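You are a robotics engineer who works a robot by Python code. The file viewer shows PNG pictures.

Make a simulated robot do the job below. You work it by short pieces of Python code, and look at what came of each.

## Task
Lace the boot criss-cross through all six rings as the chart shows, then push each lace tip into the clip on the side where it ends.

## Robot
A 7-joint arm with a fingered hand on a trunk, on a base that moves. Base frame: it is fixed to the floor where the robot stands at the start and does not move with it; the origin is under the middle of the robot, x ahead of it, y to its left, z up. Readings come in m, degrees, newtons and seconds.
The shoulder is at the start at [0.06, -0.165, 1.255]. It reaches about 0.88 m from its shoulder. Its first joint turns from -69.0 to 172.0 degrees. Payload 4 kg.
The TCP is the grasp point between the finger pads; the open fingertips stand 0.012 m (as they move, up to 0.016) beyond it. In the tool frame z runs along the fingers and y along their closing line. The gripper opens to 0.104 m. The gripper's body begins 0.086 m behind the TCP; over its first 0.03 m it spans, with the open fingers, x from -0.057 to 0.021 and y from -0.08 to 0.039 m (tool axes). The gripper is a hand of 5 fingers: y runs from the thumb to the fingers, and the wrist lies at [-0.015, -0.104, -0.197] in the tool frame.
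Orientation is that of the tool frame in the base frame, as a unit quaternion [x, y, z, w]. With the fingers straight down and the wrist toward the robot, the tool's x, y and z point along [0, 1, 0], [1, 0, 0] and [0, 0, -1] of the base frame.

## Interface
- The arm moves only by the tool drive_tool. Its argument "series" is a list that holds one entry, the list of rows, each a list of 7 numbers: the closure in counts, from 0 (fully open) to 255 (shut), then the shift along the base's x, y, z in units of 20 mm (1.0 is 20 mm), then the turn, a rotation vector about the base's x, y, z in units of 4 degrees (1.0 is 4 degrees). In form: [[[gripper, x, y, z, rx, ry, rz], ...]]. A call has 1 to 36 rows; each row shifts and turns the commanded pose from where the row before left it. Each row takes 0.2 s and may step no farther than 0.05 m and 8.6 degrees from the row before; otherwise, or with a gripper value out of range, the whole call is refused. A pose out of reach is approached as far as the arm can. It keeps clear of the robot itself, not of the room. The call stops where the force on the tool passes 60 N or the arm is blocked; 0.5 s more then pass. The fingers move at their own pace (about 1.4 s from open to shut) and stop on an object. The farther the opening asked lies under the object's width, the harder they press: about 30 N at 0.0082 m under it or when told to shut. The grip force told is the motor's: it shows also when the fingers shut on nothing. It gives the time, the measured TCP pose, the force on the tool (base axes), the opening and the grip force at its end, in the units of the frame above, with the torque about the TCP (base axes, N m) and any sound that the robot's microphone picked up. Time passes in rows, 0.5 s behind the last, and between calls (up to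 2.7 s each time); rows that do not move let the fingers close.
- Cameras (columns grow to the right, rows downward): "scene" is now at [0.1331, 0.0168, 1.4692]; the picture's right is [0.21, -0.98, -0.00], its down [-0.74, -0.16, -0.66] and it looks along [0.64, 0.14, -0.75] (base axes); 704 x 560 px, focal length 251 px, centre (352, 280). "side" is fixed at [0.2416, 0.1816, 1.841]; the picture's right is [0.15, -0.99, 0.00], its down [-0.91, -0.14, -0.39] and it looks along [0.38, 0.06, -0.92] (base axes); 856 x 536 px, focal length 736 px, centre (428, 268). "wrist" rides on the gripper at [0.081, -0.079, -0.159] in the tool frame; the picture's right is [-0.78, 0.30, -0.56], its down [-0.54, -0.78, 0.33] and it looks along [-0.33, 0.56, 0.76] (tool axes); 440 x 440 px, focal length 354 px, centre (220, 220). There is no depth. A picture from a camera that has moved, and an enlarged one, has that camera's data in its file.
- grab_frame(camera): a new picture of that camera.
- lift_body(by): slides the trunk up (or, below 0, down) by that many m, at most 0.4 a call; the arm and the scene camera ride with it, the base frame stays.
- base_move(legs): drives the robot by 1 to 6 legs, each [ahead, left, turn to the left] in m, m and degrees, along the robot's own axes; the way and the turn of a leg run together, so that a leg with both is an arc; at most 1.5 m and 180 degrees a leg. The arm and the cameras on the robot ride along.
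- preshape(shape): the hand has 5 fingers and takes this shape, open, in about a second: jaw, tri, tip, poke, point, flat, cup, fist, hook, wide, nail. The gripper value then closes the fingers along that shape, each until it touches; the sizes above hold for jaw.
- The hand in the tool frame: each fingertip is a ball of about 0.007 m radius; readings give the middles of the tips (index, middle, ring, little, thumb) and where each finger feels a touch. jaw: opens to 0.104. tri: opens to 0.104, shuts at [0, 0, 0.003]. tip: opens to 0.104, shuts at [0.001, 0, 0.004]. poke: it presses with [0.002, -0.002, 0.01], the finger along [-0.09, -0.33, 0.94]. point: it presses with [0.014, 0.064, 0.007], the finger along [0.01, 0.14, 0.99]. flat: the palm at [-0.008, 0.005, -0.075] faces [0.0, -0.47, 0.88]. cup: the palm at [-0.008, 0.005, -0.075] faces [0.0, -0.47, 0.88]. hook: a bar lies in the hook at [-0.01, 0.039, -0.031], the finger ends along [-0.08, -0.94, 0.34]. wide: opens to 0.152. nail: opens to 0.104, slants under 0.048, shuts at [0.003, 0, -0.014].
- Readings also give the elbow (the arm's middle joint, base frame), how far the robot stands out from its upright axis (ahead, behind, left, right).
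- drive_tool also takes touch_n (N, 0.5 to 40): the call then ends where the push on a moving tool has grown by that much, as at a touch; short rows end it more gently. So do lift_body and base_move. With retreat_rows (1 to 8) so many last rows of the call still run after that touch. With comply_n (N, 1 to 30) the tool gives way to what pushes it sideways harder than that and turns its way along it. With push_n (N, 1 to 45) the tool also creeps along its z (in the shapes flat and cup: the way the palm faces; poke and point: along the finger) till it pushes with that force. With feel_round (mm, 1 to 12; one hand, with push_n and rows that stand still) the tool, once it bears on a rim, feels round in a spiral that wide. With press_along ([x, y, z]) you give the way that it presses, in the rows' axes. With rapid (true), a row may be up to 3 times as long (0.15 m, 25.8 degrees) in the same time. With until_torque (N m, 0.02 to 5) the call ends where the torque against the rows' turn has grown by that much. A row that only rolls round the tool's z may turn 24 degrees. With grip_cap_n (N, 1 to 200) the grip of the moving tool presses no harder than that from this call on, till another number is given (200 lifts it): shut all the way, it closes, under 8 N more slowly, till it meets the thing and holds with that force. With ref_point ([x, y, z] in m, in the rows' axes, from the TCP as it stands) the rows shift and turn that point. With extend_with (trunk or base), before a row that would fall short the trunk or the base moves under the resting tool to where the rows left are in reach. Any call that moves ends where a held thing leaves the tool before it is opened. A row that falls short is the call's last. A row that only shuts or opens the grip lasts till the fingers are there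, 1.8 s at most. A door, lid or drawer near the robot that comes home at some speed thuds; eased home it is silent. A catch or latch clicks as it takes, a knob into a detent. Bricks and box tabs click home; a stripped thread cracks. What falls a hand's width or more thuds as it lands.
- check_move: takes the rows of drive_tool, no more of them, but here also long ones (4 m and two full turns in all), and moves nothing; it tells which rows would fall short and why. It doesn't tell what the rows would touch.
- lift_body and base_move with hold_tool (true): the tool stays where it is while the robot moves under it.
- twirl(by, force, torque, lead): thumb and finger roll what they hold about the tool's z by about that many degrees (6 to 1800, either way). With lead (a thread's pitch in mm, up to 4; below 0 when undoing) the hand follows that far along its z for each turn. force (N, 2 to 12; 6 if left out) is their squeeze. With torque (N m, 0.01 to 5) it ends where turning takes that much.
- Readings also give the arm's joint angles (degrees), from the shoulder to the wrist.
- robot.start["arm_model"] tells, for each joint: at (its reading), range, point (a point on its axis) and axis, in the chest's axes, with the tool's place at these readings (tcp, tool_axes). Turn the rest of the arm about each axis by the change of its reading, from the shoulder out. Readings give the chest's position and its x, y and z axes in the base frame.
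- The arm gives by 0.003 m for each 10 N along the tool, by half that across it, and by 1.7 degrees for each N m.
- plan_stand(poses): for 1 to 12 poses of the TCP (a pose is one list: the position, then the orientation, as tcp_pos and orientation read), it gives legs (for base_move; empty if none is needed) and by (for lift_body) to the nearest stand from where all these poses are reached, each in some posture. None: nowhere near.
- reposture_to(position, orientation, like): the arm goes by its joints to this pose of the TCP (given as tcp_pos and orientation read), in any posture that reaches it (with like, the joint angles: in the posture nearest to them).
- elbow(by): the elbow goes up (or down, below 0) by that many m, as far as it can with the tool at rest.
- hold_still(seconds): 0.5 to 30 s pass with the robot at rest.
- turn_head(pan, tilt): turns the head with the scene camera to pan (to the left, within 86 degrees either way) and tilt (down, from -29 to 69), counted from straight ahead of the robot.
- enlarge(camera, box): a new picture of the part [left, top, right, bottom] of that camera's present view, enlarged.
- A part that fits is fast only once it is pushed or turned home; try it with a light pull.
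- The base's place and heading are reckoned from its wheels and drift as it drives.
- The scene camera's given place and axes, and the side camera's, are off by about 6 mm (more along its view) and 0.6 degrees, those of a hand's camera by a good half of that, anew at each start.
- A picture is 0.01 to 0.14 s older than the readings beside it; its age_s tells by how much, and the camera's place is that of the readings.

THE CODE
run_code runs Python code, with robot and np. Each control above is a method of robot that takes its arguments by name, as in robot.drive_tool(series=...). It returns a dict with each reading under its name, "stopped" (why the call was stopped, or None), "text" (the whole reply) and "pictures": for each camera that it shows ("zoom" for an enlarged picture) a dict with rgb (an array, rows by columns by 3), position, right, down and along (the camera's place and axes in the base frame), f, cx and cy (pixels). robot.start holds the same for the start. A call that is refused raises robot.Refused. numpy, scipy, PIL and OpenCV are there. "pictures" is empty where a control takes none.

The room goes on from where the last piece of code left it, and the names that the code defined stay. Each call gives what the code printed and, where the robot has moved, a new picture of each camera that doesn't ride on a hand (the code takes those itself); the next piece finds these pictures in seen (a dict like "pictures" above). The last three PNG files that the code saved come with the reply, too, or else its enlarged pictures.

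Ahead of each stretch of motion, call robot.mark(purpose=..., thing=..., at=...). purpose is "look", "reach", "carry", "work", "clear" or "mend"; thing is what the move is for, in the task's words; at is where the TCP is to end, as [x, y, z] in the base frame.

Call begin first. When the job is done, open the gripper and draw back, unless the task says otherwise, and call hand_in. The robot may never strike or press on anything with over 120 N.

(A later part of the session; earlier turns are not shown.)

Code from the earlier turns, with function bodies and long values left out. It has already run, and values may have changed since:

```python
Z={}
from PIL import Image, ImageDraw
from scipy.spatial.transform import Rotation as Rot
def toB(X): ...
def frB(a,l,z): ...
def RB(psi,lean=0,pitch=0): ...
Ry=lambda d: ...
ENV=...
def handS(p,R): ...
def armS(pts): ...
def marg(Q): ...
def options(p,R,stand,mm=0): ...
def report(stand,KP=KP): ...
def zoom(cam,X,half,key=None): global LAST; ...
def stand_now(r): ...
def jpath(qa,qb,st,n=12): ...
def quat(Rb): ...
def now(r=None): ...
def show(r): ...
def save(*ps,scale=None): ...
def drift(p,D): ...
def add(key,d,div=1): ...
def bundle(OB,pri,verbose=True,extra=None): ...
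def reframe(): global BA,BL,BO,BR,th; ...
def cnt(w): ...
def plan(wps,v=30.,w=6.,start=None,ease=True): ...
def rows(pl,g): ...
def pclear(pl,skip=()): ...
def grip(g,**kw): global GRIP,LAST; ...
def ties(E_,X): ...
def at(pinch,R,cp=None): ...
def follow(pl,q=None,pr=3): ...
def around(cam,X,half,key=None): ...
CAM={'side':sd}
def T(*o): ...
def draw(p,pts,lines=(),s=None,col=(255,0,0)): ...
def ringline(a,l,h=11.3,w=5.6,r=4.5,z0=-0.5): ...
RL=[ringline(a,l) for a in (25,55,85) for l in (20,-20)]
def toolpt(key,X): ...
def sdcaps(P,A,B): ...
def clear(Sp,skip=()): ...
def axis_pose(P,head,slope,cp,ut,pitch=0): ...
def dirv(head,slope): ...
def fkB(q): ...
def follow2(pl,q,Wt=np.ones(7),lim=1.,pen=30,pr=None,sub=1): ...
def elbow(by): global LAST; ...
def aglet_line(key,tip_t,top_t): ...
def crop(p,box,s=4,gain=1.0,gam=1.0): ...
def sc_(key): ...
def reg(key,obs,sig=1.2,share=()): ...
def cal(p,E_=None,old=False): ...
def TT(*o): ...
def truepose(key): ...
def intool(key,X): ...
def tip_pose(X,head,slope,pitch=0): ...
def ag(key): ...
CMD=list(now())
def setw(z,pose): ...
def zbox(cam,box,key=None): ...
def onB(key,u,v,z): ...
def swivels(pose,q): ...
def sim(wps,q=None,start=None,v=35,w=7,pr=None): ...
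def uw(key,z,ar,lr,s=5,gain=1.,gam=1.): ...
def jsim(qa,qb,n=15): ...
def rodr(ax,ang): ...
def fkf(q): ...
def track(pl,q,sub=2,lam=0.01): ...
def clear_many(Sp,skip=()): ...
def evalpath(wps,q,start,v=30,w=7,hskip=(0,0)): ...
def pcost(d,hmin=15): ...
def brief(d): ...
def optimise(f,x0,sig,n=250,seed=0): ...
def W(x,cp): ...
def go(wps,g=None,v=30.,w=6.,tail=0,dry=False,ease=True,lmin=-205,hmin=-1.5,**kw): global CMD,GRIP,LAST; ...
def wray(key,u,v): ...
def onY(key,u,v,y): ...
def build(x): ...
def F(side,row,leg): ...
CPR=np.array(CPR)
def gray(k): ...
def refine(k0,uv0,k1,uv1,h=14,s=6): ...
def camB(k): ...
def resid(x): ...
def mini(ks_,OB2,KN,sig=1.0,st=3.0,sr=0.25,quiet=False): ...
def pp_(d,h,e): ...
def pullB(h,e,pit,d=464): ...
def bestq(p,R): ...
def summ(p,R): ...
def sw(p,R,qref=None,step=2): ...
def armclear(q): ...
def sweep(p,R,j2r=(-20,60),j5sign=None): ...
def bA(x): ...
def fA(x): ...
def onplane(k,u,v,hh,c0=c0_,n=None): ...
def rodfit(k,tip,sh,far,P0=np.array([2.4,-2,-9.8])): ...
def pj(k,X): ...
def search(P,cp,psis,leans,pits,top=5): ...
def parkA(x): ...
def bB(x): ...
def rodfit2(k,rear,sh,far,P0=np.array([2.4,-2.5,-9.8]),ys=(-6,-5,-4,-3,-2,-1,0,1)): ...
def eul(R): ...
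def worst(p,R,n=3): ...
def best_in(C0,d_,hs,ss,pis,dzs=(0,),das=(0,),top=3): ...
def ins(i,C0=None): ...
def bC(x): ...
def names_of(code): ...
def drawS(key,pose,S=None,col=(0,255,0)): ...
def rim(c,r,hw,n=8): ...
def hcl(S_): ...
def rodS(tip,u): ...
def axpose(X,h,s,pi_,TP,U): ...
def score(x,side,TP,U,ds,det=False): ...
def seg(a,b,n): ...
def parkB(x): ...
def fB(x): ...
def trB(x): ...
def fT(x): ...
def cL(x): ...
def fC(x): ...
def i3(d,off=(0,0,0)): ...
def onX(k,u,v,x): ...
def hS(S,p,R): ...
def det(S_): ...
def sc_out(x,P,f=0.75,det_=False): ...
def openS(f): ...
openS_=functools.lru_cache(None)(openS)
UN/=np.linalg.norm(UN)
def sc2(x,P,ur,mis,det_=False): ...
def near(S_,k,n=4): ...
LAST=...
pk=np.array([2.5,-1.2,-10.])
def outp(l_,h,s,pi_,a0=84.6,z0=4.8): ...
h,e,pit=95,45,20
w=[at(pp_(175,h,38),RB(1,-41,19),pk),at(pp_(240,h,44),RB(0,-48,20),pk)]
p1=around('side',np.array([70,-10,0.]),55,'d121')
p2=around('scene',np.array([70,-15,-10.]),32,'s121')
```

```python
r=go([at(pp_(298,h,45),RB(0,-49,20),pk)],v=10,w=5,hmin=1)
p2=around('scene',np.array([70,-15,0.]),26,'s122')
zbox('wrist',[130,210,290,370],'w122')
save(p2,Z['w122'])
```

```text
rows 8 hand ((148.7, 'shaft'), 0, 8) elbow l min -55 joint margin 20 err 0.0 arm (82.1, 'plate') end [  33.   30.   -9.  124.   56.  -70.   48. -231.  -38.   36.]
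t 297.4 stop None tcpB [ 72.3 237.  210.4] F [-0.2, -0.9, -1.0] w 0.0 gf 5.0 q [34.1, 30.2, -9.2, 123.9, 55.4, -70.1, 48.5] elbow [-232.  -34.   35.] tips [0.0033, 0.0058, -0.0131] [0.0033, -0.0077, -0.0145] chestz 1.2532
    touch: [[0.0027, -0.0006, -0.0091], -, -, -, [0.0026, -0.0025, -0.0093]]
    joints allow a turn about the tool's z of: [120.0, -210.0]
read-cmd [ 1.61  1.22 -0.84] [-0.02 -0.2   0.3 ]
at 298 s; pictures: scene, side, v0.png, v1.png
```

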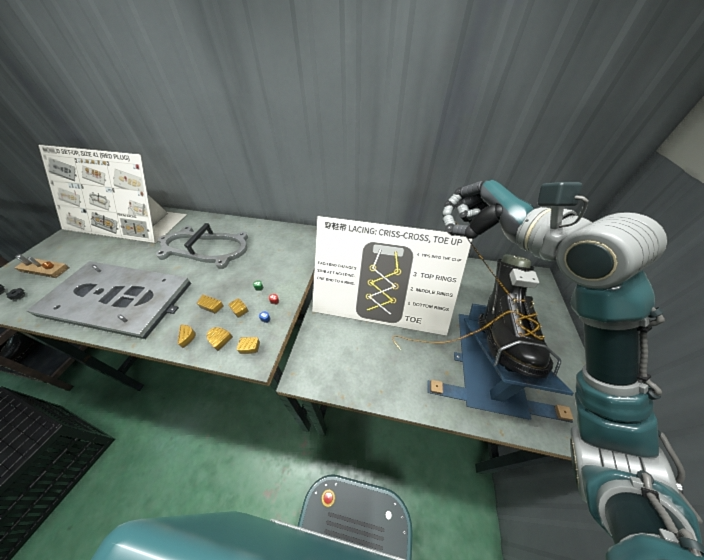

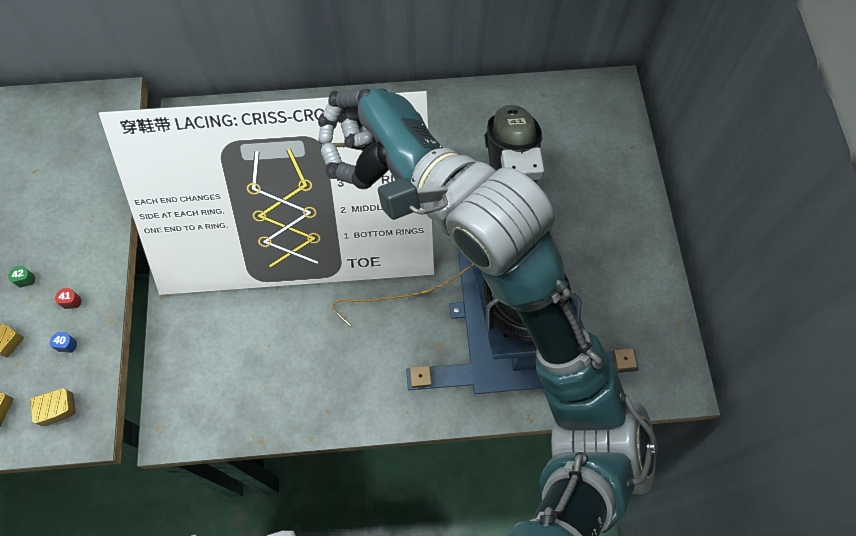

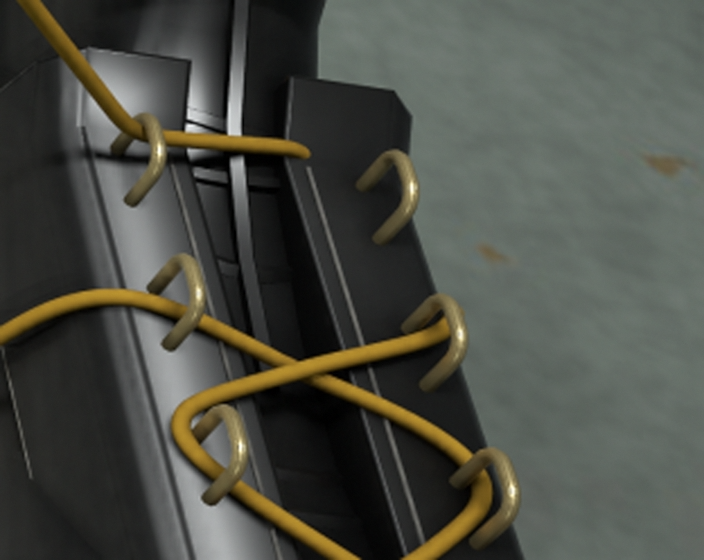

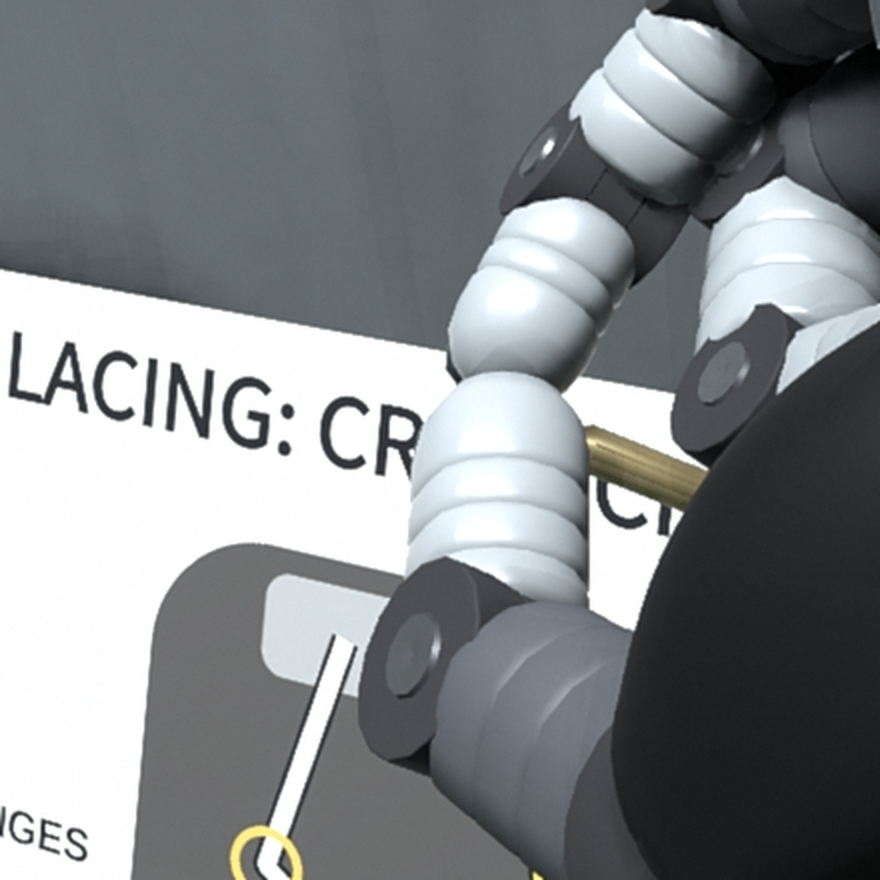

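```python
around('side',(20,200,-200),130,'d123');around('scene',(30,170,-190),60,'s123')
print(Z['d123'].get('dl'))
save(uw('d123',-199.5,(-80,130),(40,330),3),uw('s123',-199.5,(-80,130),(40,330),3),around('scene',np.array([90,-15,0.]),14,'s124'))
```

```text
None
at 298 s; pictures: v0.png, v1.png, v2.png
```

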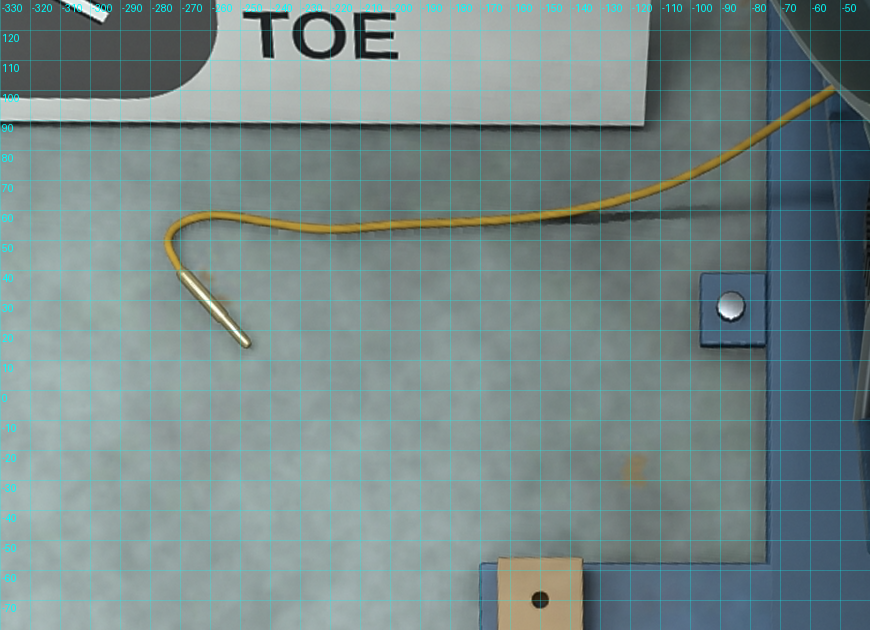

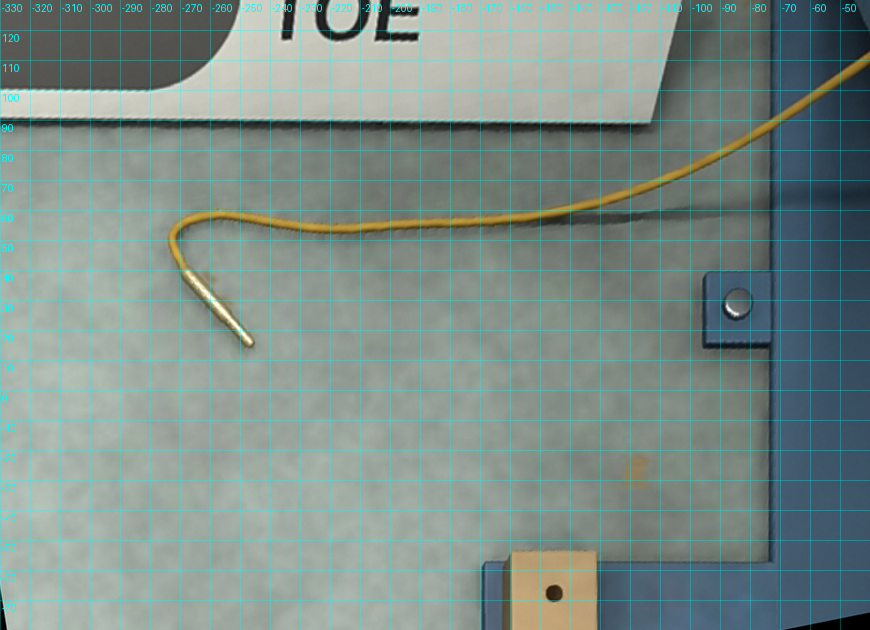

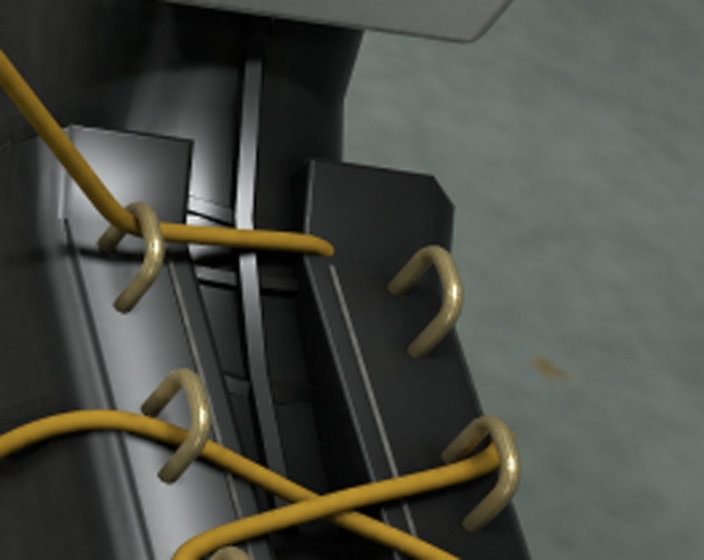

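```python
q_now=np.array(LAST['joint angles'])
wL=[at((70,218,140),RB(0,-42,18),pk),at((70,205,0),RB(0,-25,15),pk),at((70,192,-110),RB(0,-12,13),pk),at((69,183,-168),RB(0,-8,13),pk)]
d=evalpath(wL,q_now,CMD,v=28,w=6);print(brief(d));print(np.round(d['o'][::2]))
pl=plan(wL,28,6,start=tuple(CMD));print([clear(handS(p,R),('hangL',)) for p,R in zip(pl[0],pl[1])][::2]);print(clear(hS(openS_(1.0),*wL[-1]),('hangL',)))
print([clear(armS(x),('wall',)) for x in track(pl,q_now)[1][::2]])
```

```text
{'hand': 8.0, 'arm': 1.0, 'el': -49.0, 'm': 20.0, 'err': 0.0, 'step': 4.0, 'L': 476.0, 'q': [7.0, 26.0, -27.0, 104.0, 5.0, -50.0, 38.0], 'elb': [-356.0, -10.0, -34.0], 'n': 16}
[[  32.   31.   -9.  124.   55.  -69.   48. -238.  -41.   33.   20.    0.]
 [  27.   32.  -10.  124.   52.  -67.   45. -262.  -46.   21.   20.    0.]
 [  22.   33.  -12.  123.   46.  -65.   42. -285.  -49.   11.   21.    0.]
 [  18.   33.  -16.  122.   38.  -64.   41. -303.  -47.    2.   22.    0.]
 [  14.   32.  -19.  120.   30.  -62.   39. -319.  -42.   -7.   24.    0.]
 [  12.   30.  -22.  116.   21.  -60.   38. -332.  -34.  -16.   28.    0.]
 [   9.   28.  -25.  111.   13.  -57.   38. -342.  -22.  -25.   33.    0.]
 [   7.   27.  -27.  105.    7.  -52.   38. -353.  -13.  -32.   39.    0.]]
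[(189.4, 'chart'), (153.5, 'shaft'), (118.9, 'shaft'), (94.8, 'shaft'), (76.0, 'toe'), (53.5, 'toe'), (36.4, 'toe'), (13.4, 'chart')]
(4.0, 'chart')
[(83.9, 'plate'), (90.2, 'toe'), (87.1, 'toe'), (75.9, 'toe'), (55.8, 'toe'), (34.7, 'toe'), (18.6, 'toe'), (3.8, 'plate')]
at 298 s; pictures: none, as the robot has not moved
```

```python
for psi,ln,pi_,a_,l_ in [(0,5,13,69,185),(-12,0,12,74,190),(-12,5,12,74,195),(-15,-5,10,76,195),(-8,8,12,72,195)]:
    wL=[at((70,220,140),RB(psi*.3,-40,18),pk),at((72,210,0),RB(psi*.7,-20,15),pk),at((a_,l_+7,-110),RB(psi,ln-5,pi_),pk),at((a_,l_,-166),RB(psi,ln,pi_),pk)]
    d=evalpath(wL,q_now,CMD,v=28,w=6);p,R=wL[-1]
    print(psi,ln,pi_,brief(d),clear(hS(openS_(1.0),p,R),('hangL',)),'rear',np.round(p+R@(pk-29*UN)))
```

```text
0 5 13 {'hand': 8.0, 'arm': 34.0, 'el': -48.0, 'm': 20.0, 'err': 0.0, 'step': 6.0, 'L': 500.0, 'q': [11.0, 26.0, -36.0, 104.0, -9.0, -62.0, 44.0], 'elb': [-332.0, -4.0, -31.0], 'n': 16} (4.9, 'chart') rear [  68.  157. -158.]
-12 0 12 {'hand': 4.0, 'arm': 39.0, 'el': -43.0, 'm': 18.0, 'err': 0.0, 'step': 6.0, 'L': 499.0, 'q': [13.0, 22.0, -36.0, 102.0, -13.0, -68.0, 55.0], 'elb': [-324.0, 13.0, -36.0], 'n': 16} (0.2, 'chart') rear [  67.  162. -160.]
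-12 5 12 {'hand': 3.0, 'arm': 46.0, 'el': -43.0, 'm': 18.0, 'err': 0.0, 'step': 6.0, 'L': 508.0, 'q': [15.0, 21.0, -40.0, 101.0, -16.0, -73.0, 55.0], 'elb': [-311.0, 22.0, -36.0], 'n': 16} (-0.7, 'chart') rear [  67.  168. -158.]
-15 -5 10 {'hand': 1.0, 'arm': 36.0, 'el': -42.0, 'm': 17.0, 'err': 0.0, 'step': 6.0, 'L': 493.0, 'q': [12.0, 22.0, -34.0, 102.0, -9.0, -67.0, 57.0], 'elb': [-324.0, 16.0, -37.0], 'n': 16} (-2.3, 'chart') rear [  69.  167. -163.]
-8 8 12 {'hand': 4.0, 'arm': 46.0, 'el': -45.0, 'm': 19.0, 'err': 0.0, 'step': 6.0, 'L': 510.0, 'q': [15.0, 22.0, -40.0, 101.0, -16.0, -72.0, 51.0], 'elb': [-310.0, 18.0, -34.0], 'n': 16} (0.6, 'chart') rear [  67.  168. -156.]
at 298 s; pictures: none, as the robot has not moved
```

```python
wL=[at((70,220,140),RB(0,-40,19),pk),at((71,210,0),RB(0,-18,17),pk),at((69,194,-110),RB(0,0,16),pk),at((68,186,-166),RB(0,5,15.5),pk)]
print(brief(evalpath(wL,q_now,CMD,v=28,w=6)),clear(hS(openS_(0.75),*wL[-1]),('hangL',)))
robot.mark(purpose="mend", thing="lay the lace tip down on the left, to free the slack caught behind the right flap", at=[float(x) for x in frB(*wL[-1][0])])
ENV_h=ENV.pop('hangL')
r=go(wL,v=26,w=6,tail=1,hmin=5)
zbox('wrist',[0,0,440,440],'w125');around('side',np.array([70,-20,-5.]),55,'d125');around('side',(40,150,-190),110,'d125b')
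save(Z['w125'],Z['d125'],Z['d125b'])
```

```text
{'hand': 11.0, 'arm': 37.0, 'el': -48.0, 'm': 19.0, 'err': 0.0, 'step': 6.0, 'L': 499.0, 'q': [9.0, 25.0, -34.0, 105.0, -12.0, -59.0, 44.0], 'elb': [-343.0, 1.0, -36.0], 'n': 16} (8.2, 'chart')
rows 18 hand ((10.6, 'chart'), 16, 17) elbow l min -48 joint margin 19 err 0.3 arm (35.0, 'plate') end [   9.   25.  -34.  105.  -12.  -59.   44. -343.    1.  -36.]
t 301.3 stop None tcpB [  70.2  183.8 -174.1] F [0.0, 0.1, 0.2] w 0.0 gf 4.7 q [9.5, 24.1, -34.5, 104.7, -12.6, -60.3, 43.6] elbow [-343.    4.  -38.] tips [0.0033, 0.0058, -0.0131] [0.0033, -0.0077, -0.0145] chestz 1.2533
    touch: [[0.0021, -0.0004, -0.009], -, -, -, [0.0022, -0.0021, -0.0085]]
    joints allow a turn about the tool's z of: [80.0, -250.0]
read-cmd [-1.53  1.17  0.92] [-0.27  0.34 -0.05]
at 301 s; pictures: scene, side, v0.png, v1.png, v2.png
```

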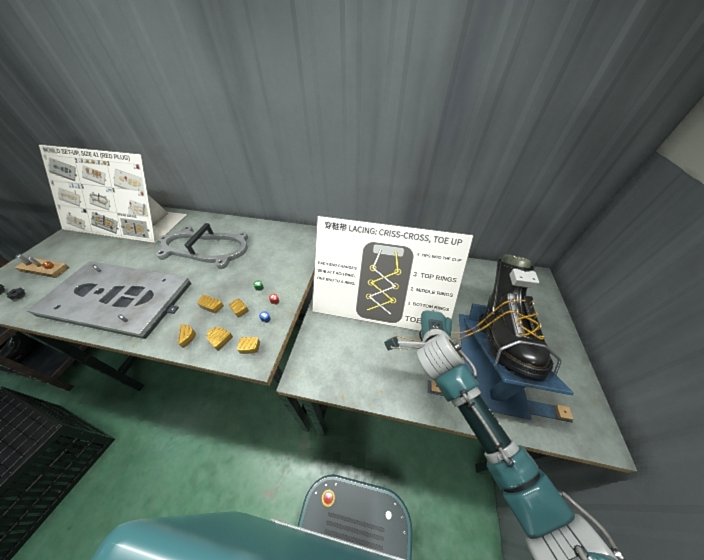

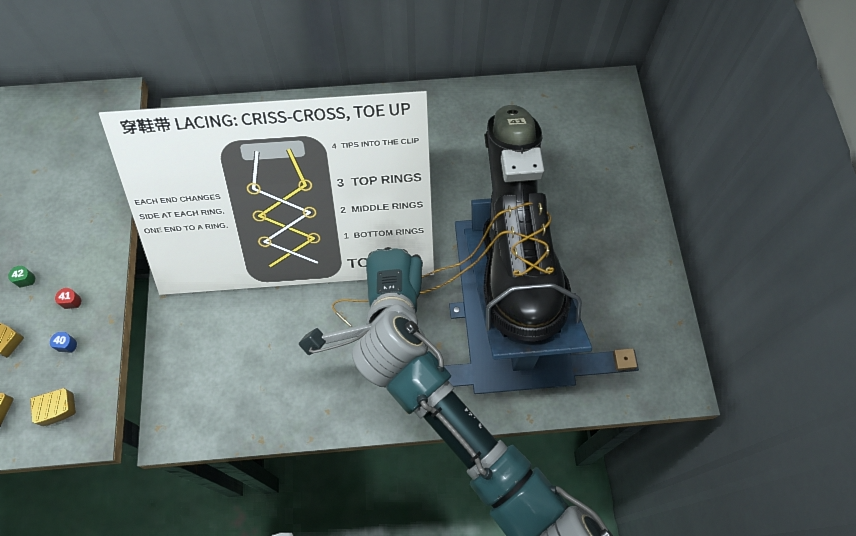

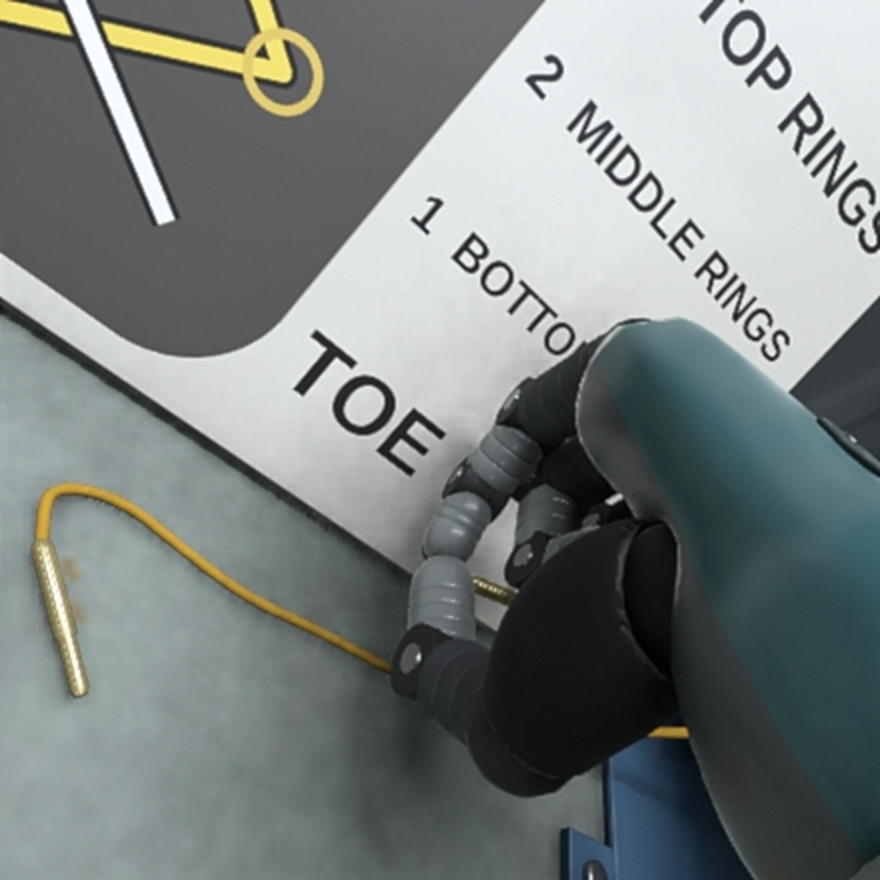

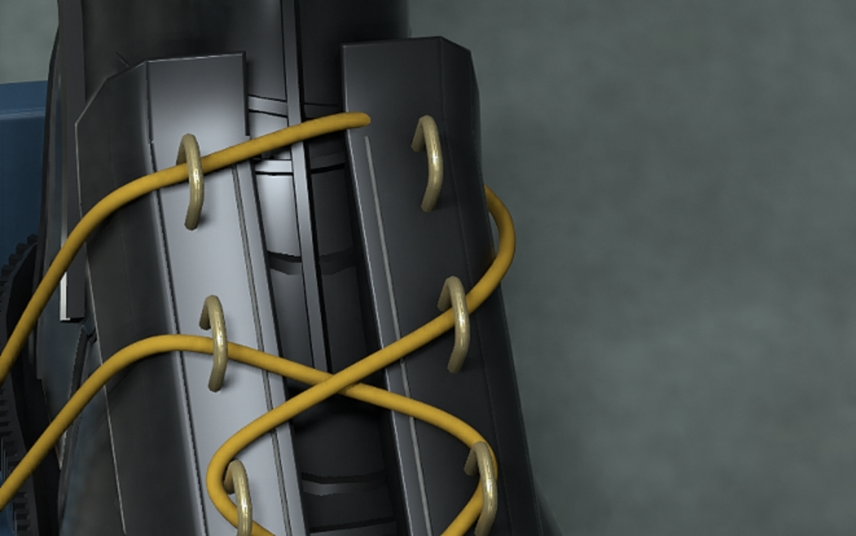

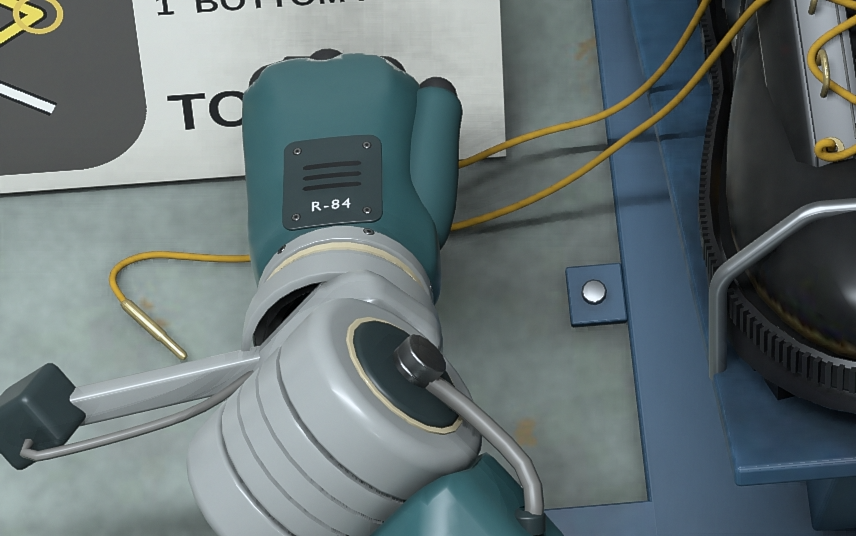

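```python
r=grip(cnt(9));HS=openS_(0.8)
around('side',np.array([78,-25,-8.]),26,'d126');around('scene',np.array([75,-25,-5.]),16,'s126');zbox('wrist',[130,210,350,430],'w126')
im=Image.fromarray((np.clip(1.7*(Z['d126']['rgb']/255.)**.7,0,1)*255).astype(np.uint8))
save(im,Z['s126'],Z['w126'])
```

```text
t 302.8 stop None tcpB [  70.2  183.7 -173.7] F [0.3, -0.2, -0.8] w 0.0097 gf 0.0 q [9.6, 24.1, -34.5, 104.8, -12.5, -60.3, 43.6] elbow [-343.    4.  -38.] tips [0.0027, 0.0121, -0.0128] [0.0024, -0.0131, -0.0147] chestz 1.2533
    mean force: [0.24, 0.0, -0.09]
    joints allow a turn about the tool's z of: [80.0, -250.0]
at 303 s; pictures: scene, side, v0.png, v1.png, v2.png
```

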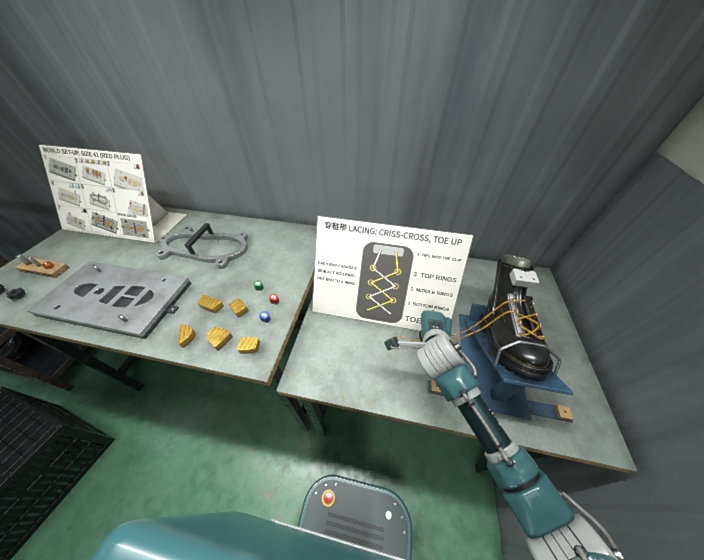

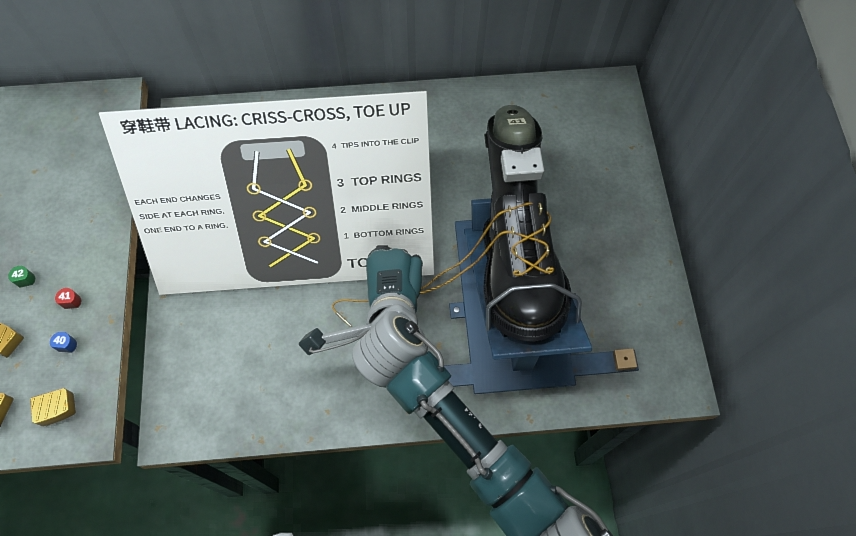

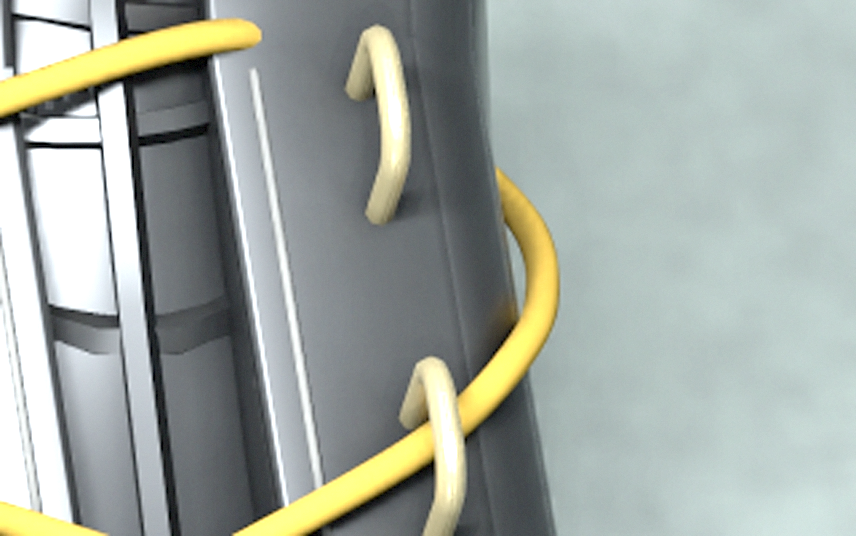

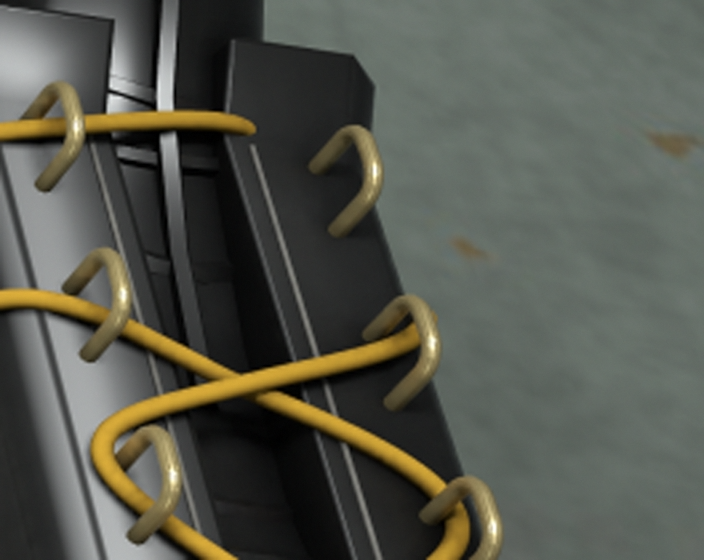

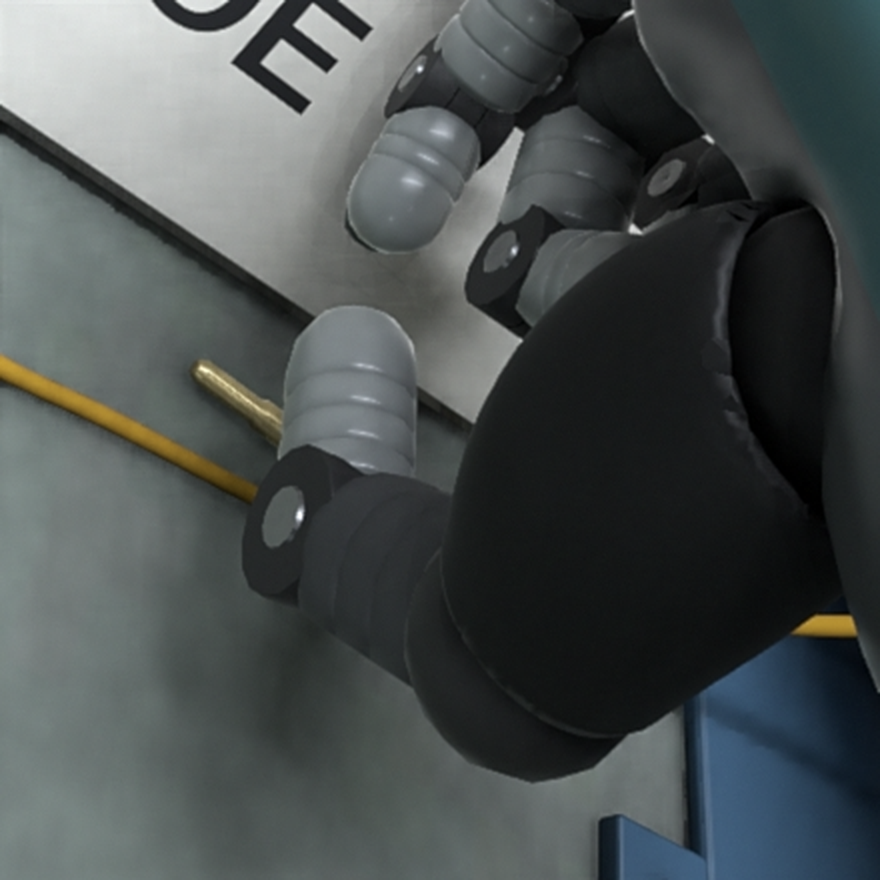

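```python
reg('d126',[(F('R',3,'f'),(378,217)),(F('R',3,'b'),(355,92)),(F('R',2,'b'),(409,417))],sig=4)
reg('s126',[(F('R',3,'f'),(336,230)),(F('R',3,'b'),(316,167)),(F('R',2,'f'),(391,404)),(F('R',2,'b'),(370,334)),(F('L',3,'f'),(43,185)),(F('L',2,'f'),(88,355))],sig=4)
for uv in [(480,400),(520,350),(545,290),(530,225),(500,180)]:
    print(uv,[onB('d126',*uv,z).tolist() for z in (0,-8,-16,-24,-32)])
print(TT(('d126',252,35),('s126',250,128)),TT(('d126',100,72),('s126',150,121)))
print(onB('w126',197,364,-200),onB('w126',280,428,-200))
print(toB(np.array(CAM['side']['position'])))
```

```text
d126 shift [-2.04  0.92  4.1 ] res [-2.  -3.1  1.   1.1  1.   2. ]
s126 shift [ 0.56  0.65 -1.25] res [-0.3 -0.5 -0.3  1.   0.7 -2.   0.4  2.2 -0.5 -0.  -0.  -0.6]
(480, 400) [[61.6, -25.8, 0.0], [65.4, -27.6, -8.0], [69.2, -29.5, -16.0], [73.0, -31.3, -24.0], [76.8, -33.1, -32.0]]
(520, 350) [[65.8, -29.8, 0.0], [69.6, -31.6, -8.0], [73.5, -33.5, -16.0], [77.3, -35.3, -24.0], [81.1, -37.2, -32.0]]
(545, 290) [[71.0, -32.7, 0.0], [74.9, -34.5, -8.0], [78.8, -36.4, -16.0], [82.7, -38.3, -24.0], [86.6, -40.1, -32.0]]
(530, 225) [[77.0, -32.3, 0.0], [81.0, -34.2, -8.0], [84.9, -36.1, -16.0], [88.9, -37.9, -24.0], [92.8, -39.8, -32.0]]
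(500, 180) [[81.4, -30.5, 0.0], [85.3, -32.4, -8.0], [89.3, -34.2, -16.0], [93.3, -36.1, -24.0], [97.3, -37.9, -32.0]]
(array([ 96.6, -12.3,  -0.5]), [0.0001, 0.0001]) (array([95.5,  0.9, -1.7]), [0.0005, 0.0005])
[  71.7  187.  -200. ] [  69.7  170.1 -200. ]
[-339.9465  166.5365  858.7523]
at 303 s; pictures: none, as the robot has not moved
```

```python
q_now=np.array(LAST['joint angles']);ENV['hangL']=ENV_h;ENV_r=ENV.pop('hangR')
# side panel measured on the left: top edge l=25,z=0; lower edge l=34.5,z=-22.5
for nm,sg in (('L',1),('R',-1)):
    Rs_=Rot.from_euler('x',-66*sg,degrees=True).as_matrix()
    ENV['side'+nm]=(np.array([51,29.8*sg,-11.2])+Rs_@np.array([0,0,-3.]),np.array([44,12.3,3.]),Rs_)
    ENV['rside'+nm]=(np.array([101,31.5*sg,-6])+Rs_@np.array([0,0,-3.]),np.array([6,12,3.]),Rs_)
ENV['boot']=(np.array([45,0,-58]),np.array([65,36,36]),None)
for psi,pi_,ln in [(-90,-65,0),(-90,-55,0),(-80,-55,0),(-90,-55,-10),(-90,-55,10),(-70,-55,-20),(-90,-45,0)]:
    p,R=at((90,-38,-21),RB(psi,ln,pi_),CPR);print(psi,pi_,ln,np.round(R[:,0],2),np.round(R[:,2],2),clear(hS(openS_(0.8),p,R)),summ(p,R))
p,R=at((90,-38,-21),RB(-90,0,-58),CPR)
for q,e_,c in sweep(p,R)[::3]: print('   ',np.round(q),np.round(e_),c)
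```

```text
-90 -65 0 [1. 0. 0.] [-0.    0.91 -0.42] (-0.8, 'rsideR') m 41 q [ 82.  62. -99.  65. -57.  74. -95.]
-90 -55 0 [1. 0. 0.] [-0.    0.82 -0.57] (-2.1, 'sideR') m 43 q [  86.   62. -102.   72.  -68.   72.  -86.]
-80 -55 0 [0.98 0.17 0.  ] [-0.14  0.81 -0.57] (-2.0, 'sideR') m 38 q [  86.   59. -102.   67.  -67.   77.  -98.]
-90 -55 -10 [ 0.98 -0.14  0.1 ] [ 0.17  0.81 -0.56] (-2.2, 'sideR') m 49 q [ 77.  68. -89.  81. 103. -66. 105.]
-90 -55 10 [ 0.98  0.14 -0.1 ] [-0.17  0.81 -0.56] (-2.3, 'rsideR') m 35 q [  90.   55. -111.   62.  119.  -80.   83.]
-70 -55 -20 [0.98 0.06 0.2 ] [ 0.06  0.84 -0.54] (-1.8, 'sideR') m 50 q [ 75.  68. -88.  78. 107. -65.  88.]
-90 -45 0 [1. 0. 0.] [-0.    0.71 -0.71] (-6.0, 'rings') m 42 q [  90.   61. -105.   78.  101.  -73.  103.]
    [ 107.   55. -140.   70.  138.  -61.   82.] [-211. -141.  316.] (73.7, 'wall')
    [  92.   61. -112.   70.  121.  -70.   89.] [-231. -158.  269.] (56.9, 'wall')
    [ 71.  62. -79.  70. 105. -79.  93.] [-244. -160.  216.] (54.5, 'wall')
    [ 53.  58. -48.  70.  90. -90.  95.] [-249. -148.  164.] (66.8, 'wall')
    [  43.   50.  -25.   70.   76. -100.   93.] [-244. -122.  116.] (86.3, 'wall')
    [  39.   40.   -7.   70.   60. -110.   89.] [-231.  -86.   79.] (68.3, 'toe')
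    [  71.   -5.   79.   70.  -59. -110.   28.] [-86. 138. 164.] (86.2, 'wall')
    [  81.   -5.   95.   70.  -75. -101.   24.] [-73. 140. 216.] (86.2, 'wall')
    [ 91.  -3. 111.  70. -90. -90.  22.] [-68. 128. 269.] (86.2, 'wall')
    [ 100.    2.  126.   70. -105.  -80.   24.] [-72. 102. 316.] (86.1, 'wall')
    [ 107.    9.  140.   70. -120.  -70.   28.] [-85.  65. 353.] (86.1, 'wall')
    [ 103.   58. -132.   70.  -48.   64.  -95.] [-218. -148.  301.] (66.6, 'wall')
    [  85.   62. -101.   70.  -65.   73.  -89.] [-236. -160.  251.] (54.5, 'wall')
    [ 64.  61. -68.  70. -80.  83. -86.] [-247. -158.  198.] (57.0, 'wall')
    [ 49.  55. -40.  70. -95.  93. -85.] [-248. -141.  147.] (74.0, 'wall')
    [  41.   46.  -19.   70. -110.  104.  -88.] [-241. -111.  102.] (86.2, 'wall')
    [  38.   37.   -2.   70. -126.  113.  -93.] [-226.  -71.   69.] (57.9, 'toe')
    [  74.   -5.   85.   70.  115.  107. -154.] [-80. 140. 181.] (86.1, 'wall')
    [  84.   -5.  101.   70.  100.   97. -157.] [-70. 137. 234.] (86.1, 'wall')
    [  94.   -2.  116.   70.   85.   87. -158.] [-69. 120. 285.] (86.2, 'wall')
    [ 102.    4.  131.   70.   70.   76. -155.] [-76.  91. 330.] (86.2, 'wall')
    [ 109.   11.  145.   70.   54.   67. -150.] [-91.  51. 363.] (86.2, 'wall')
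    [ -63.  143.    2.   70.    0.   54. -122.] [-158.  -72.  378.] (86.2, 'wall')
    [ -65.  134.   19.   70.  -22.   56. -109.] [-186. -112.  353.] (86.2, 'wall')
at 303 s; pictures: none, as the robot has not moved
```

```python
Rh_=RB(-90,-8,-56);hovF=at((88,-75,0),Rh_,CPR)
print(clear(handS(*hovF)),summ(*hovF))
pc,Rc=CMD
def trF(x): return [(pc+np.array([-8,-2,30.]),Rc)]+W(x,CPR)+[hovF]
def fF(x):
    d=evalpath(trF(x),q_now,CMD,v=32,w=7.5,hskip=(3,1));return pcost(d,30)+4*max(0,15-d['m'])+6*max(0,35-d['arm'])
x0=np.array([55,150,30,-20,0,0, 60,30,100,-55,-5,-25, 80,-70,60,-85,-8,-50.])
xf,c=optimise(fF,x0,[10,10,10,7,7,7]*3,n=220);print(np.round(xf).reshape(-1,6),c)
d=evalpath(trF(xf),q_now,CMD,v=32,w=7.5,hskip=(3,1));print(brief(d));print(np.round(d['o'][::2]))
```

```text
(37.4, 'rsideR') m 43 q [ 80.  68. -91.  74. -72.  72. -84.]
[[ 58. 160.  28.  -3.   6.  17.]
 [ 50.  33.  66. -53. -18. -21.]
 [ 52. -31.  41. -84. -12. -48.]] 797.0914424433454
{'hand': 30.0, 'arm': 40.0, 'el': -107.0, 'm': 1.0, 'err': 0.0, 'step': 10.0, 'L': 694.0, 'q': [35.0, 43.0, -2.0, 74.0, 59.0, -108.0, 92.0], 'elb': [-250.0, -100.0, 80.0], 'n': 24}
[[   9.   25.  -34.  107.  -11.  -62.   43. -344.   -3.  -35.   37.    0.]
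 [  12.   27.  -32.  116.   -7.  -71.   40. -331.  -12.  -27.   28.    0.]
 [  18.   27.  -29.  124.   -2.  -83.   37. -300.  -16.  -16.   20.    0.]
 [  22.   28.  -27.  127.    1.  -90.   35. -280.  -19.   -6.   17.    0.]
 [  24.   24.  -20.  126.    5. -100.   40. -264.   -2.   -6.   15.    0.]
 [  26.   22.  -12.  124.    9. -109.   45. -252.    8.   -5.    6.    0.]
 [  29.   27.   -8.  121.   19. -114.   58. -245.  -20.   14.    1.    0.]
 [  31.   37.   -9.  116.   35. -114.   75. -252.  -71.   48.    1.    0.]
 [  32.   42.   -7.  110.   45. -114.   87. -259.  -94.   66.    1.    0.]
 [  32.   44.   -5.  104.   53. -114.   95. -265. -104.   72.    1.    0.]
 [  30.   45.   -1.   96.   58. -114.  102. -272. -107.   72.    1.    0.]
 [  33.   44.   -1.   80.   59. -110.   95. -258. -103.   76.    5.    0.]]
at 303 s; pictures: none, as the robot has not moved
```

```python
opts=[o for o in sweep(*CMD,j5sign=-1) if -130<o[0][2]<0 and o[0][0]>0 and o[1][2]>-40]
for q,e_,c in opts: 
    d=evalpath(trF(xf),q,CMD,v=32,w=7.5,hskip=(3,1));print(np.round(q),np.round(e_),c,brief(d))
```

```text
[  77.   35. -128.  105.    3.  -66.  116.] [-133.  -53.  196.] (22.7, 'toe') {'hand': 30.0, 'arm': 37.0, 'el': -190.0, 'm': 17.0, 'err': 0.0, 'step': 9.0, 'L': 694.0, 'q': [94.0, 68.0, -111.0, 74.0, 116.0, -67.0, 94.0], 'elb': [-265.0, -176.0, 274.0], 'n': 24}
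[  73.   38. -121.  105.    1.  -66.  110.] [-147.  -65.  178.] (17.1, 'toe') {'hand': 30.0, 'arm': 31.0, 'el': -191.0, 'm': 17.0, 'err': 0.0, 'step': 9.0, 'L': 694.0, 'q': [87.0, 68.0, -101.0, 74.0, 112.0, -69.0, 95.0], 'elb': [-268.0, -177.0, 261.0], 'n': 24}
[  67.   40. -114.  105.    0.  -66.  105.] [-162.  -74.  159.] (12.6, 'toe') {'hand': 30.0, 'arm': 26.0, 'el': -191.0, 'm': 17.0, 'err': 0.0, 'step': 9.0, 'L': 694.0, 'q': [80.0, 69.0, -91.0, 74.0, 108.0, -72.0, 96.0], 'elb': [-271.0, -178.0, 247.0], 'n': 24}
[  62.   41. -106.  105.   -1.  -66.   99.] [-178.  -81.  139.] (9.6, 'toe') {'hand': 30.0, 'arm': 22.0, 'el': -191.0, 'm': 17.0, 'err': 0.0, 'step': 9.0, 'L': 694.0, 'q': [73.0, 68.0, -81.0, 74.0, 104.0, -74.0, 97.0], 'elb': [-273.0, -178.0, 233.0], 'n': 24}
[ 56.  42. -99. 105.  -3. -66.  94.] [-195.  -85.  119.] (8.2, 'toe') {'hand': 30.0, 'arm': 19.0, 'el': -190.0, 'm': 17.0, 'err': 0.0, 'step': 9.0, 'L': 694.0, 'q': [65.0, 68.0, -70.0, 74.0, 100.0, -78.0, 98.0], 'elb': [-275.0, -176.0, 217.0], 'n': 24}
[ 49.  43. -90. 105.  -4. -65.  89.] [-211.  -86.  100.] (6.6, 'plate') {'hand': 30.0, 'arm': 19.0, 'el': -188.0, 'm': 17.0, 'err': 0.0, 'step': 9.0, 'L': 694.0, 'q': [58.0, 66.0, -58.0, 74.0, 96.0, -81.0, 99.0], 'elb': [-277.0, -173.0, 198.0], 'n': 24}
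[ 43.  43. -82. 105.  -5. -65.  83.] [-229.  -85.   80.] (5.1, 'plate') {'hand': 30.0, 'arm': 19.0, 'el': -183.0, 'm': 17.0, 'err': 0.0, 'step': 9.0, 'L': 694.0, 'q': [50.0, 63.0, -44.0, 74.0, 90.0, -86.0, 99.0], 'elb': [-277.0, -166.0, 175.0], 'n': 24}
[ 37.  42. -74. 105.  -6. -64.  78.] [-246.  -81.   61.] (5.4, 'plate') {'hand': 30.0, 'arm': 18.0, 'el': -173.0, 'm': 17.0, 'err': 0.0, 'step': 9.0, 'L': 694.0, 'q': [42.0, 59.0, -30.0, 74.0, 82.0, -92.0, 98.0], 'elb': [-274.0, -154.0, 146.0], 'n': 24}
[ 31.  40. -67. 105.  -7. -64.  73.] [-263.  -74.   43.] (7.4, 'plate') {'hand': 30.0, 'arm': 19.0, 'el': -148.0, 'm': 12.0, 'err': 0.0, 'step': 9.0, 'L': 694.0, 'q': [37.0, 52.0, -15.0, 74.0, 72.0, -100.0, 96.0], 'elb': [-266.0, -132.0, 112.0], 'n': 24}
[ 26.  38. -60. 105.  -8. -63.  67.] [-280.  -65.   25.] (10.8, 'plate') {'hand': 30.0, 'arm': 22.0, 'el': -116.0, 'm': 2.0, 'err': 0.0, 'step': 9.0, 'L': 694.0, 'q': [35.0, 43.0, -2.0, 74.0, 60.0, -108.0, 93.0], 'elb': [-251.0, -102.0, 81.0], 'n': 24}
[ 21.  35. -53. 105.  -9. -62.  62.] [-296.  -53.    9.] (14.9, 'plate') {'hand': 30.0, 'arm': 26.0, 'el': -106.0, 'm': 1.0, 'err': 0.0, 'step': 9.0, 'L': 694.0, 'q': [35.0, 43.0, -2.0, 74.0, 59.0, -108.0, 92.0], 'elb': [-250.0, -100.0, 79.0], 'n': 24}
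[ 17.  32. -47. 105. -10. -62.  56.] [-311.  -39.   -7.] (20.0, 'plate') {'hand': 30.0, 'arm': 31.0, 'el': -107.0, 'm': 1.0, 'err': 0.0, 'step': 9.0, 'L': 694.0, 'q': [35.0, 43.0, -2.0, 74.0, 59.0, -108.0, 92.0], 'elb': [-250.0, -100.0, 80.0], 'n': 24}
[ 13.  29. -41. 105. -11. -61.  51.] [-326.  -22.  -21.] (26.1, 'plate') {'hand': 30.0, 'arm': 35.0, 'el': -106.0, 'm': 1.0, 'err': 0.0, 'step': 10.0, 'L': 694.0, 'q': [35.0, 43.0, -1.0, 74.0, 59.0, -108.0, 92.0], 'elb': [-250.0, -100.0, 79.0], 'n': 24}
[ 10.  26. -36. 105. -12. -60.  45.] [-340.   -4.  -33.] (32.9, 'plate') {'hand': 30.0, 'arm': 39.0, 'el': -107.0, 'm': 1.0, 'err': 0.0, 'step': 10.0, 'L': 694.0, 'q': [35.0, 43.0, -2.0, 74.0, 59.0, -108.0, 92.0], 'elb': [-250.0, -100.0, 79.0], 'n': 24}
at 303 s; pictures: none, as the robot has not moved
```

```python
robot.mark(purpose="mend", thing="slack of the lace caught behind the right flap", at=[float(x) for x in frB(*hovF[0])])
v1=at((56,150,50),RB(-12,3,10),CPR)
r=go([(pc+np.array([-8,-2,30.]),Rc),v1],v=32,w=7.5,hmin=5)
q_now=np.array(LAST['joint angles'])
def trG(x): return W(x,CPR)+[hovF]
xg=np.array([55,35,80,-50,-14,-22, 70,-55,50,-84,-10,-48.])
for q,e_,c in [o for o in sweep(*CMD,j5sign=-1) if -130<o[0][2]<0 and o[0][0]>0 and o[1][2]>-40][::2]:
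    print(np.round(q),np.round(e_),c,brief(evalpath(trG(xg),q,CMD,v=32,w=7.5,hskip=(0,1))))
around('side',(60,150,-190),110,'d127');save(Z['d127'])
```

```text
rows 9 hand ((18.1, 'chart'), 0, 9) elbow l min -7 joint margin 11 err 0.3 arm (37.6, 'plate') end [  28.   23.  -23.  126.    3. -104.   36. -247.    6.   -0.]
t 305.3 stop None tcpB [ 58.7 150.1  40.5] F [0.2, 0.4, 1.0] w 0.0097 gf 0.1 q [28.2, 22.3, -24.1, 125.2, 2.9, -104.6, 36.2] elbow [-247.    9.    0.] tips [0.0027, 0.0121, -0.0128] [0.0024, -0.0131, -0.0147] chestz 1.2539
    joints allow a turn about the tool's z of: [60.0, -240.0]
read-cmd [0.44 4.21 0.4 ] [0.08 0.31 0.33]
[ 112.   46. -127.  125.   41.  -72.  105.] [-176. -102.  355.] (113.0, 'wall') {'hand': 41.0, 'arm': 148.0, 'el': -182.0, 'm': 19.0, 'err': 0.0, 'step': 6.0, 'L': 469.0, 'q': [100.0, 66.0, -120.0, 74.0, 120.0, -64.0, 93.0], 'elb': [-261.0, -174.0, 287.0], 'n': 16}
[  99.   51. -111.  125.   38.  -79.   96.] [-183. -121.  299.] (93.7, 'wall') {'hand': 41.0, 'arm': 148.0, 'el': -185.0, 'm': 19.0, 'err': 0.0, 'step': 6.0, 'L': 469.0, 'q': [87.0, 68.0, -101.0, 74.0, 112.0, -69.0, 96.0], 'elb': [-268.0, -177.0, 261.0], 'n': 16}
[ 82.  53. -92. 125.  34. -86.  87.] [-192. -128.  241.] (86.5, 'wall') {'hand': 41.0, 'arm': 148.0, 'el': -185.0, 'm': 19.0, 'err': 0.0, 'step': 6.0, 'L': 469.0, 'q': [71.0, 68.0, -78.0, 74.0, 103.0, -75.0, 98.0], 'elb': [-274.0, -177.0, 229.0], 'n': 16}
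[ 66.  51. -73. 125.  30. -92.  78.] [-202. -123.  182.] (91.6, 'wall') {'hand': 41.0, 'arm': 147.0, 'el': -179.0, 'm': 19.0, 'err': 0.0, 'step': 6.0, 'L': 469.0, 'q': [53.0, 65.0, -50.0, 74.0, 92.0, -84.0, 99.0], 'elb': [-277.0, -169.0, 186.0], 'n': 16}
[ 51.  47. -56. 125.  24. -97.  68.] [-213. -106.  127.] (108.8, 'wall') {'hand': 41.0, 'arm': 128.0, 'el': -152.0, 'm': 11.0, 'err': 0.0, 'step': 6.0, 'L': 469.0, 'q': [38.0, 54.0, -19.0, 74.0, 74.0, -98.0, 97.0], 'elb': [-268.0, -139.0, 120.0], 'n': 16}
[  41.   40.  -42.  125.   18. -100.   58.] [-225.  -78.   76.] (93.3, 'toe') {'hand': 41.0, 'arm': 99.0, 'el': -115.0, 'm': 1.0, 'err': 0.0, 'step': 6.0, 'L': 469.0, 'q': [35.0, 44.0, -3.0, 74.0, 60.0, -108.0, 93.0], 'elb': [-252.0, -103.0, 82.0], 'n': 16}
[  33.   32.  -32.  125.   10. -103.   47.] [-236.  -39.   33.] (77.4, 'plate') {'hand': 41.0, 'arm': 84.0, 'el': -115.0, 'm': 1.0, 'err': 0.0, 'step': 8.0, 'L': 469.0, 'q': [35.0, 44.0, -3.0, 74.0, 60.0, -108.0, 93.0], 'elb': [-252.0, -103.0, 82.0], 'n': 16}
[  28.   22.  -23.  125.    3. -104.   36.] [-247.    8.   -2.] (70.1, 'plate') {'hand': 41.0, 'arm': 72.0, 'el': -115.0, 'm': 1.0, 'err': 0.0, 'step': 13.0, 'L': 469.0, 'q': [35.0, 44.0, -3.0, 74.0, 60.0, -108.0, 93.0], 'elb': [-251.0, -103.0, 82.0], 'n': 16}
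[  24.   13.  -16.  125.   -5. -104.   25.] [-257.   61.  -26.] (69.6, 'plate') {'hand': 41.0, 'arm': 69.0, 'el': 64.0, 'm': 0.0, 'err': 0.0, 'step': 13.0, 'L': 469.0, 'q': [70.0, -2.0, 77.0, 74.0, -54.0, -111.0, 30.0], 'elb': [-86.0, 123.0, 162.0], 'n': 16}
[  22.    3.  -10.  125.  -12. -103.   13.] [-265.  119.  -38.] (84.7, 'plate') {'hand': 41.0, 'arm': 77.0, 'el': 122.0, 'm': -0.0, 'err': 0.0, 'step': 13.0, 'L': 469.0, 'q': [70.0, -2.0, 77.0, 74.0, -54.0, -111.0, 30.0], 'elb': [-86.0, 123.0, 162.0], 'n': 16}
[  20.   -8.   -4.  125.  -19. -100.    3.] [-272.  178.  -38.] (110.9, 'plate') {'hand': 41.0, 'arm': 105.0, 'el': 124.0, 'm': 1.0, 'err': 0.0, 'step': 8.0, 'L': 469.0, 'q': [71.0, -2.0, 77.0, 74.0, -55.0, -111.0, 30.0], 'elb': [-86.0, 124.0, 163.0], 'n': 16}
at 305 s; pictures: scene, side, v0.png
```

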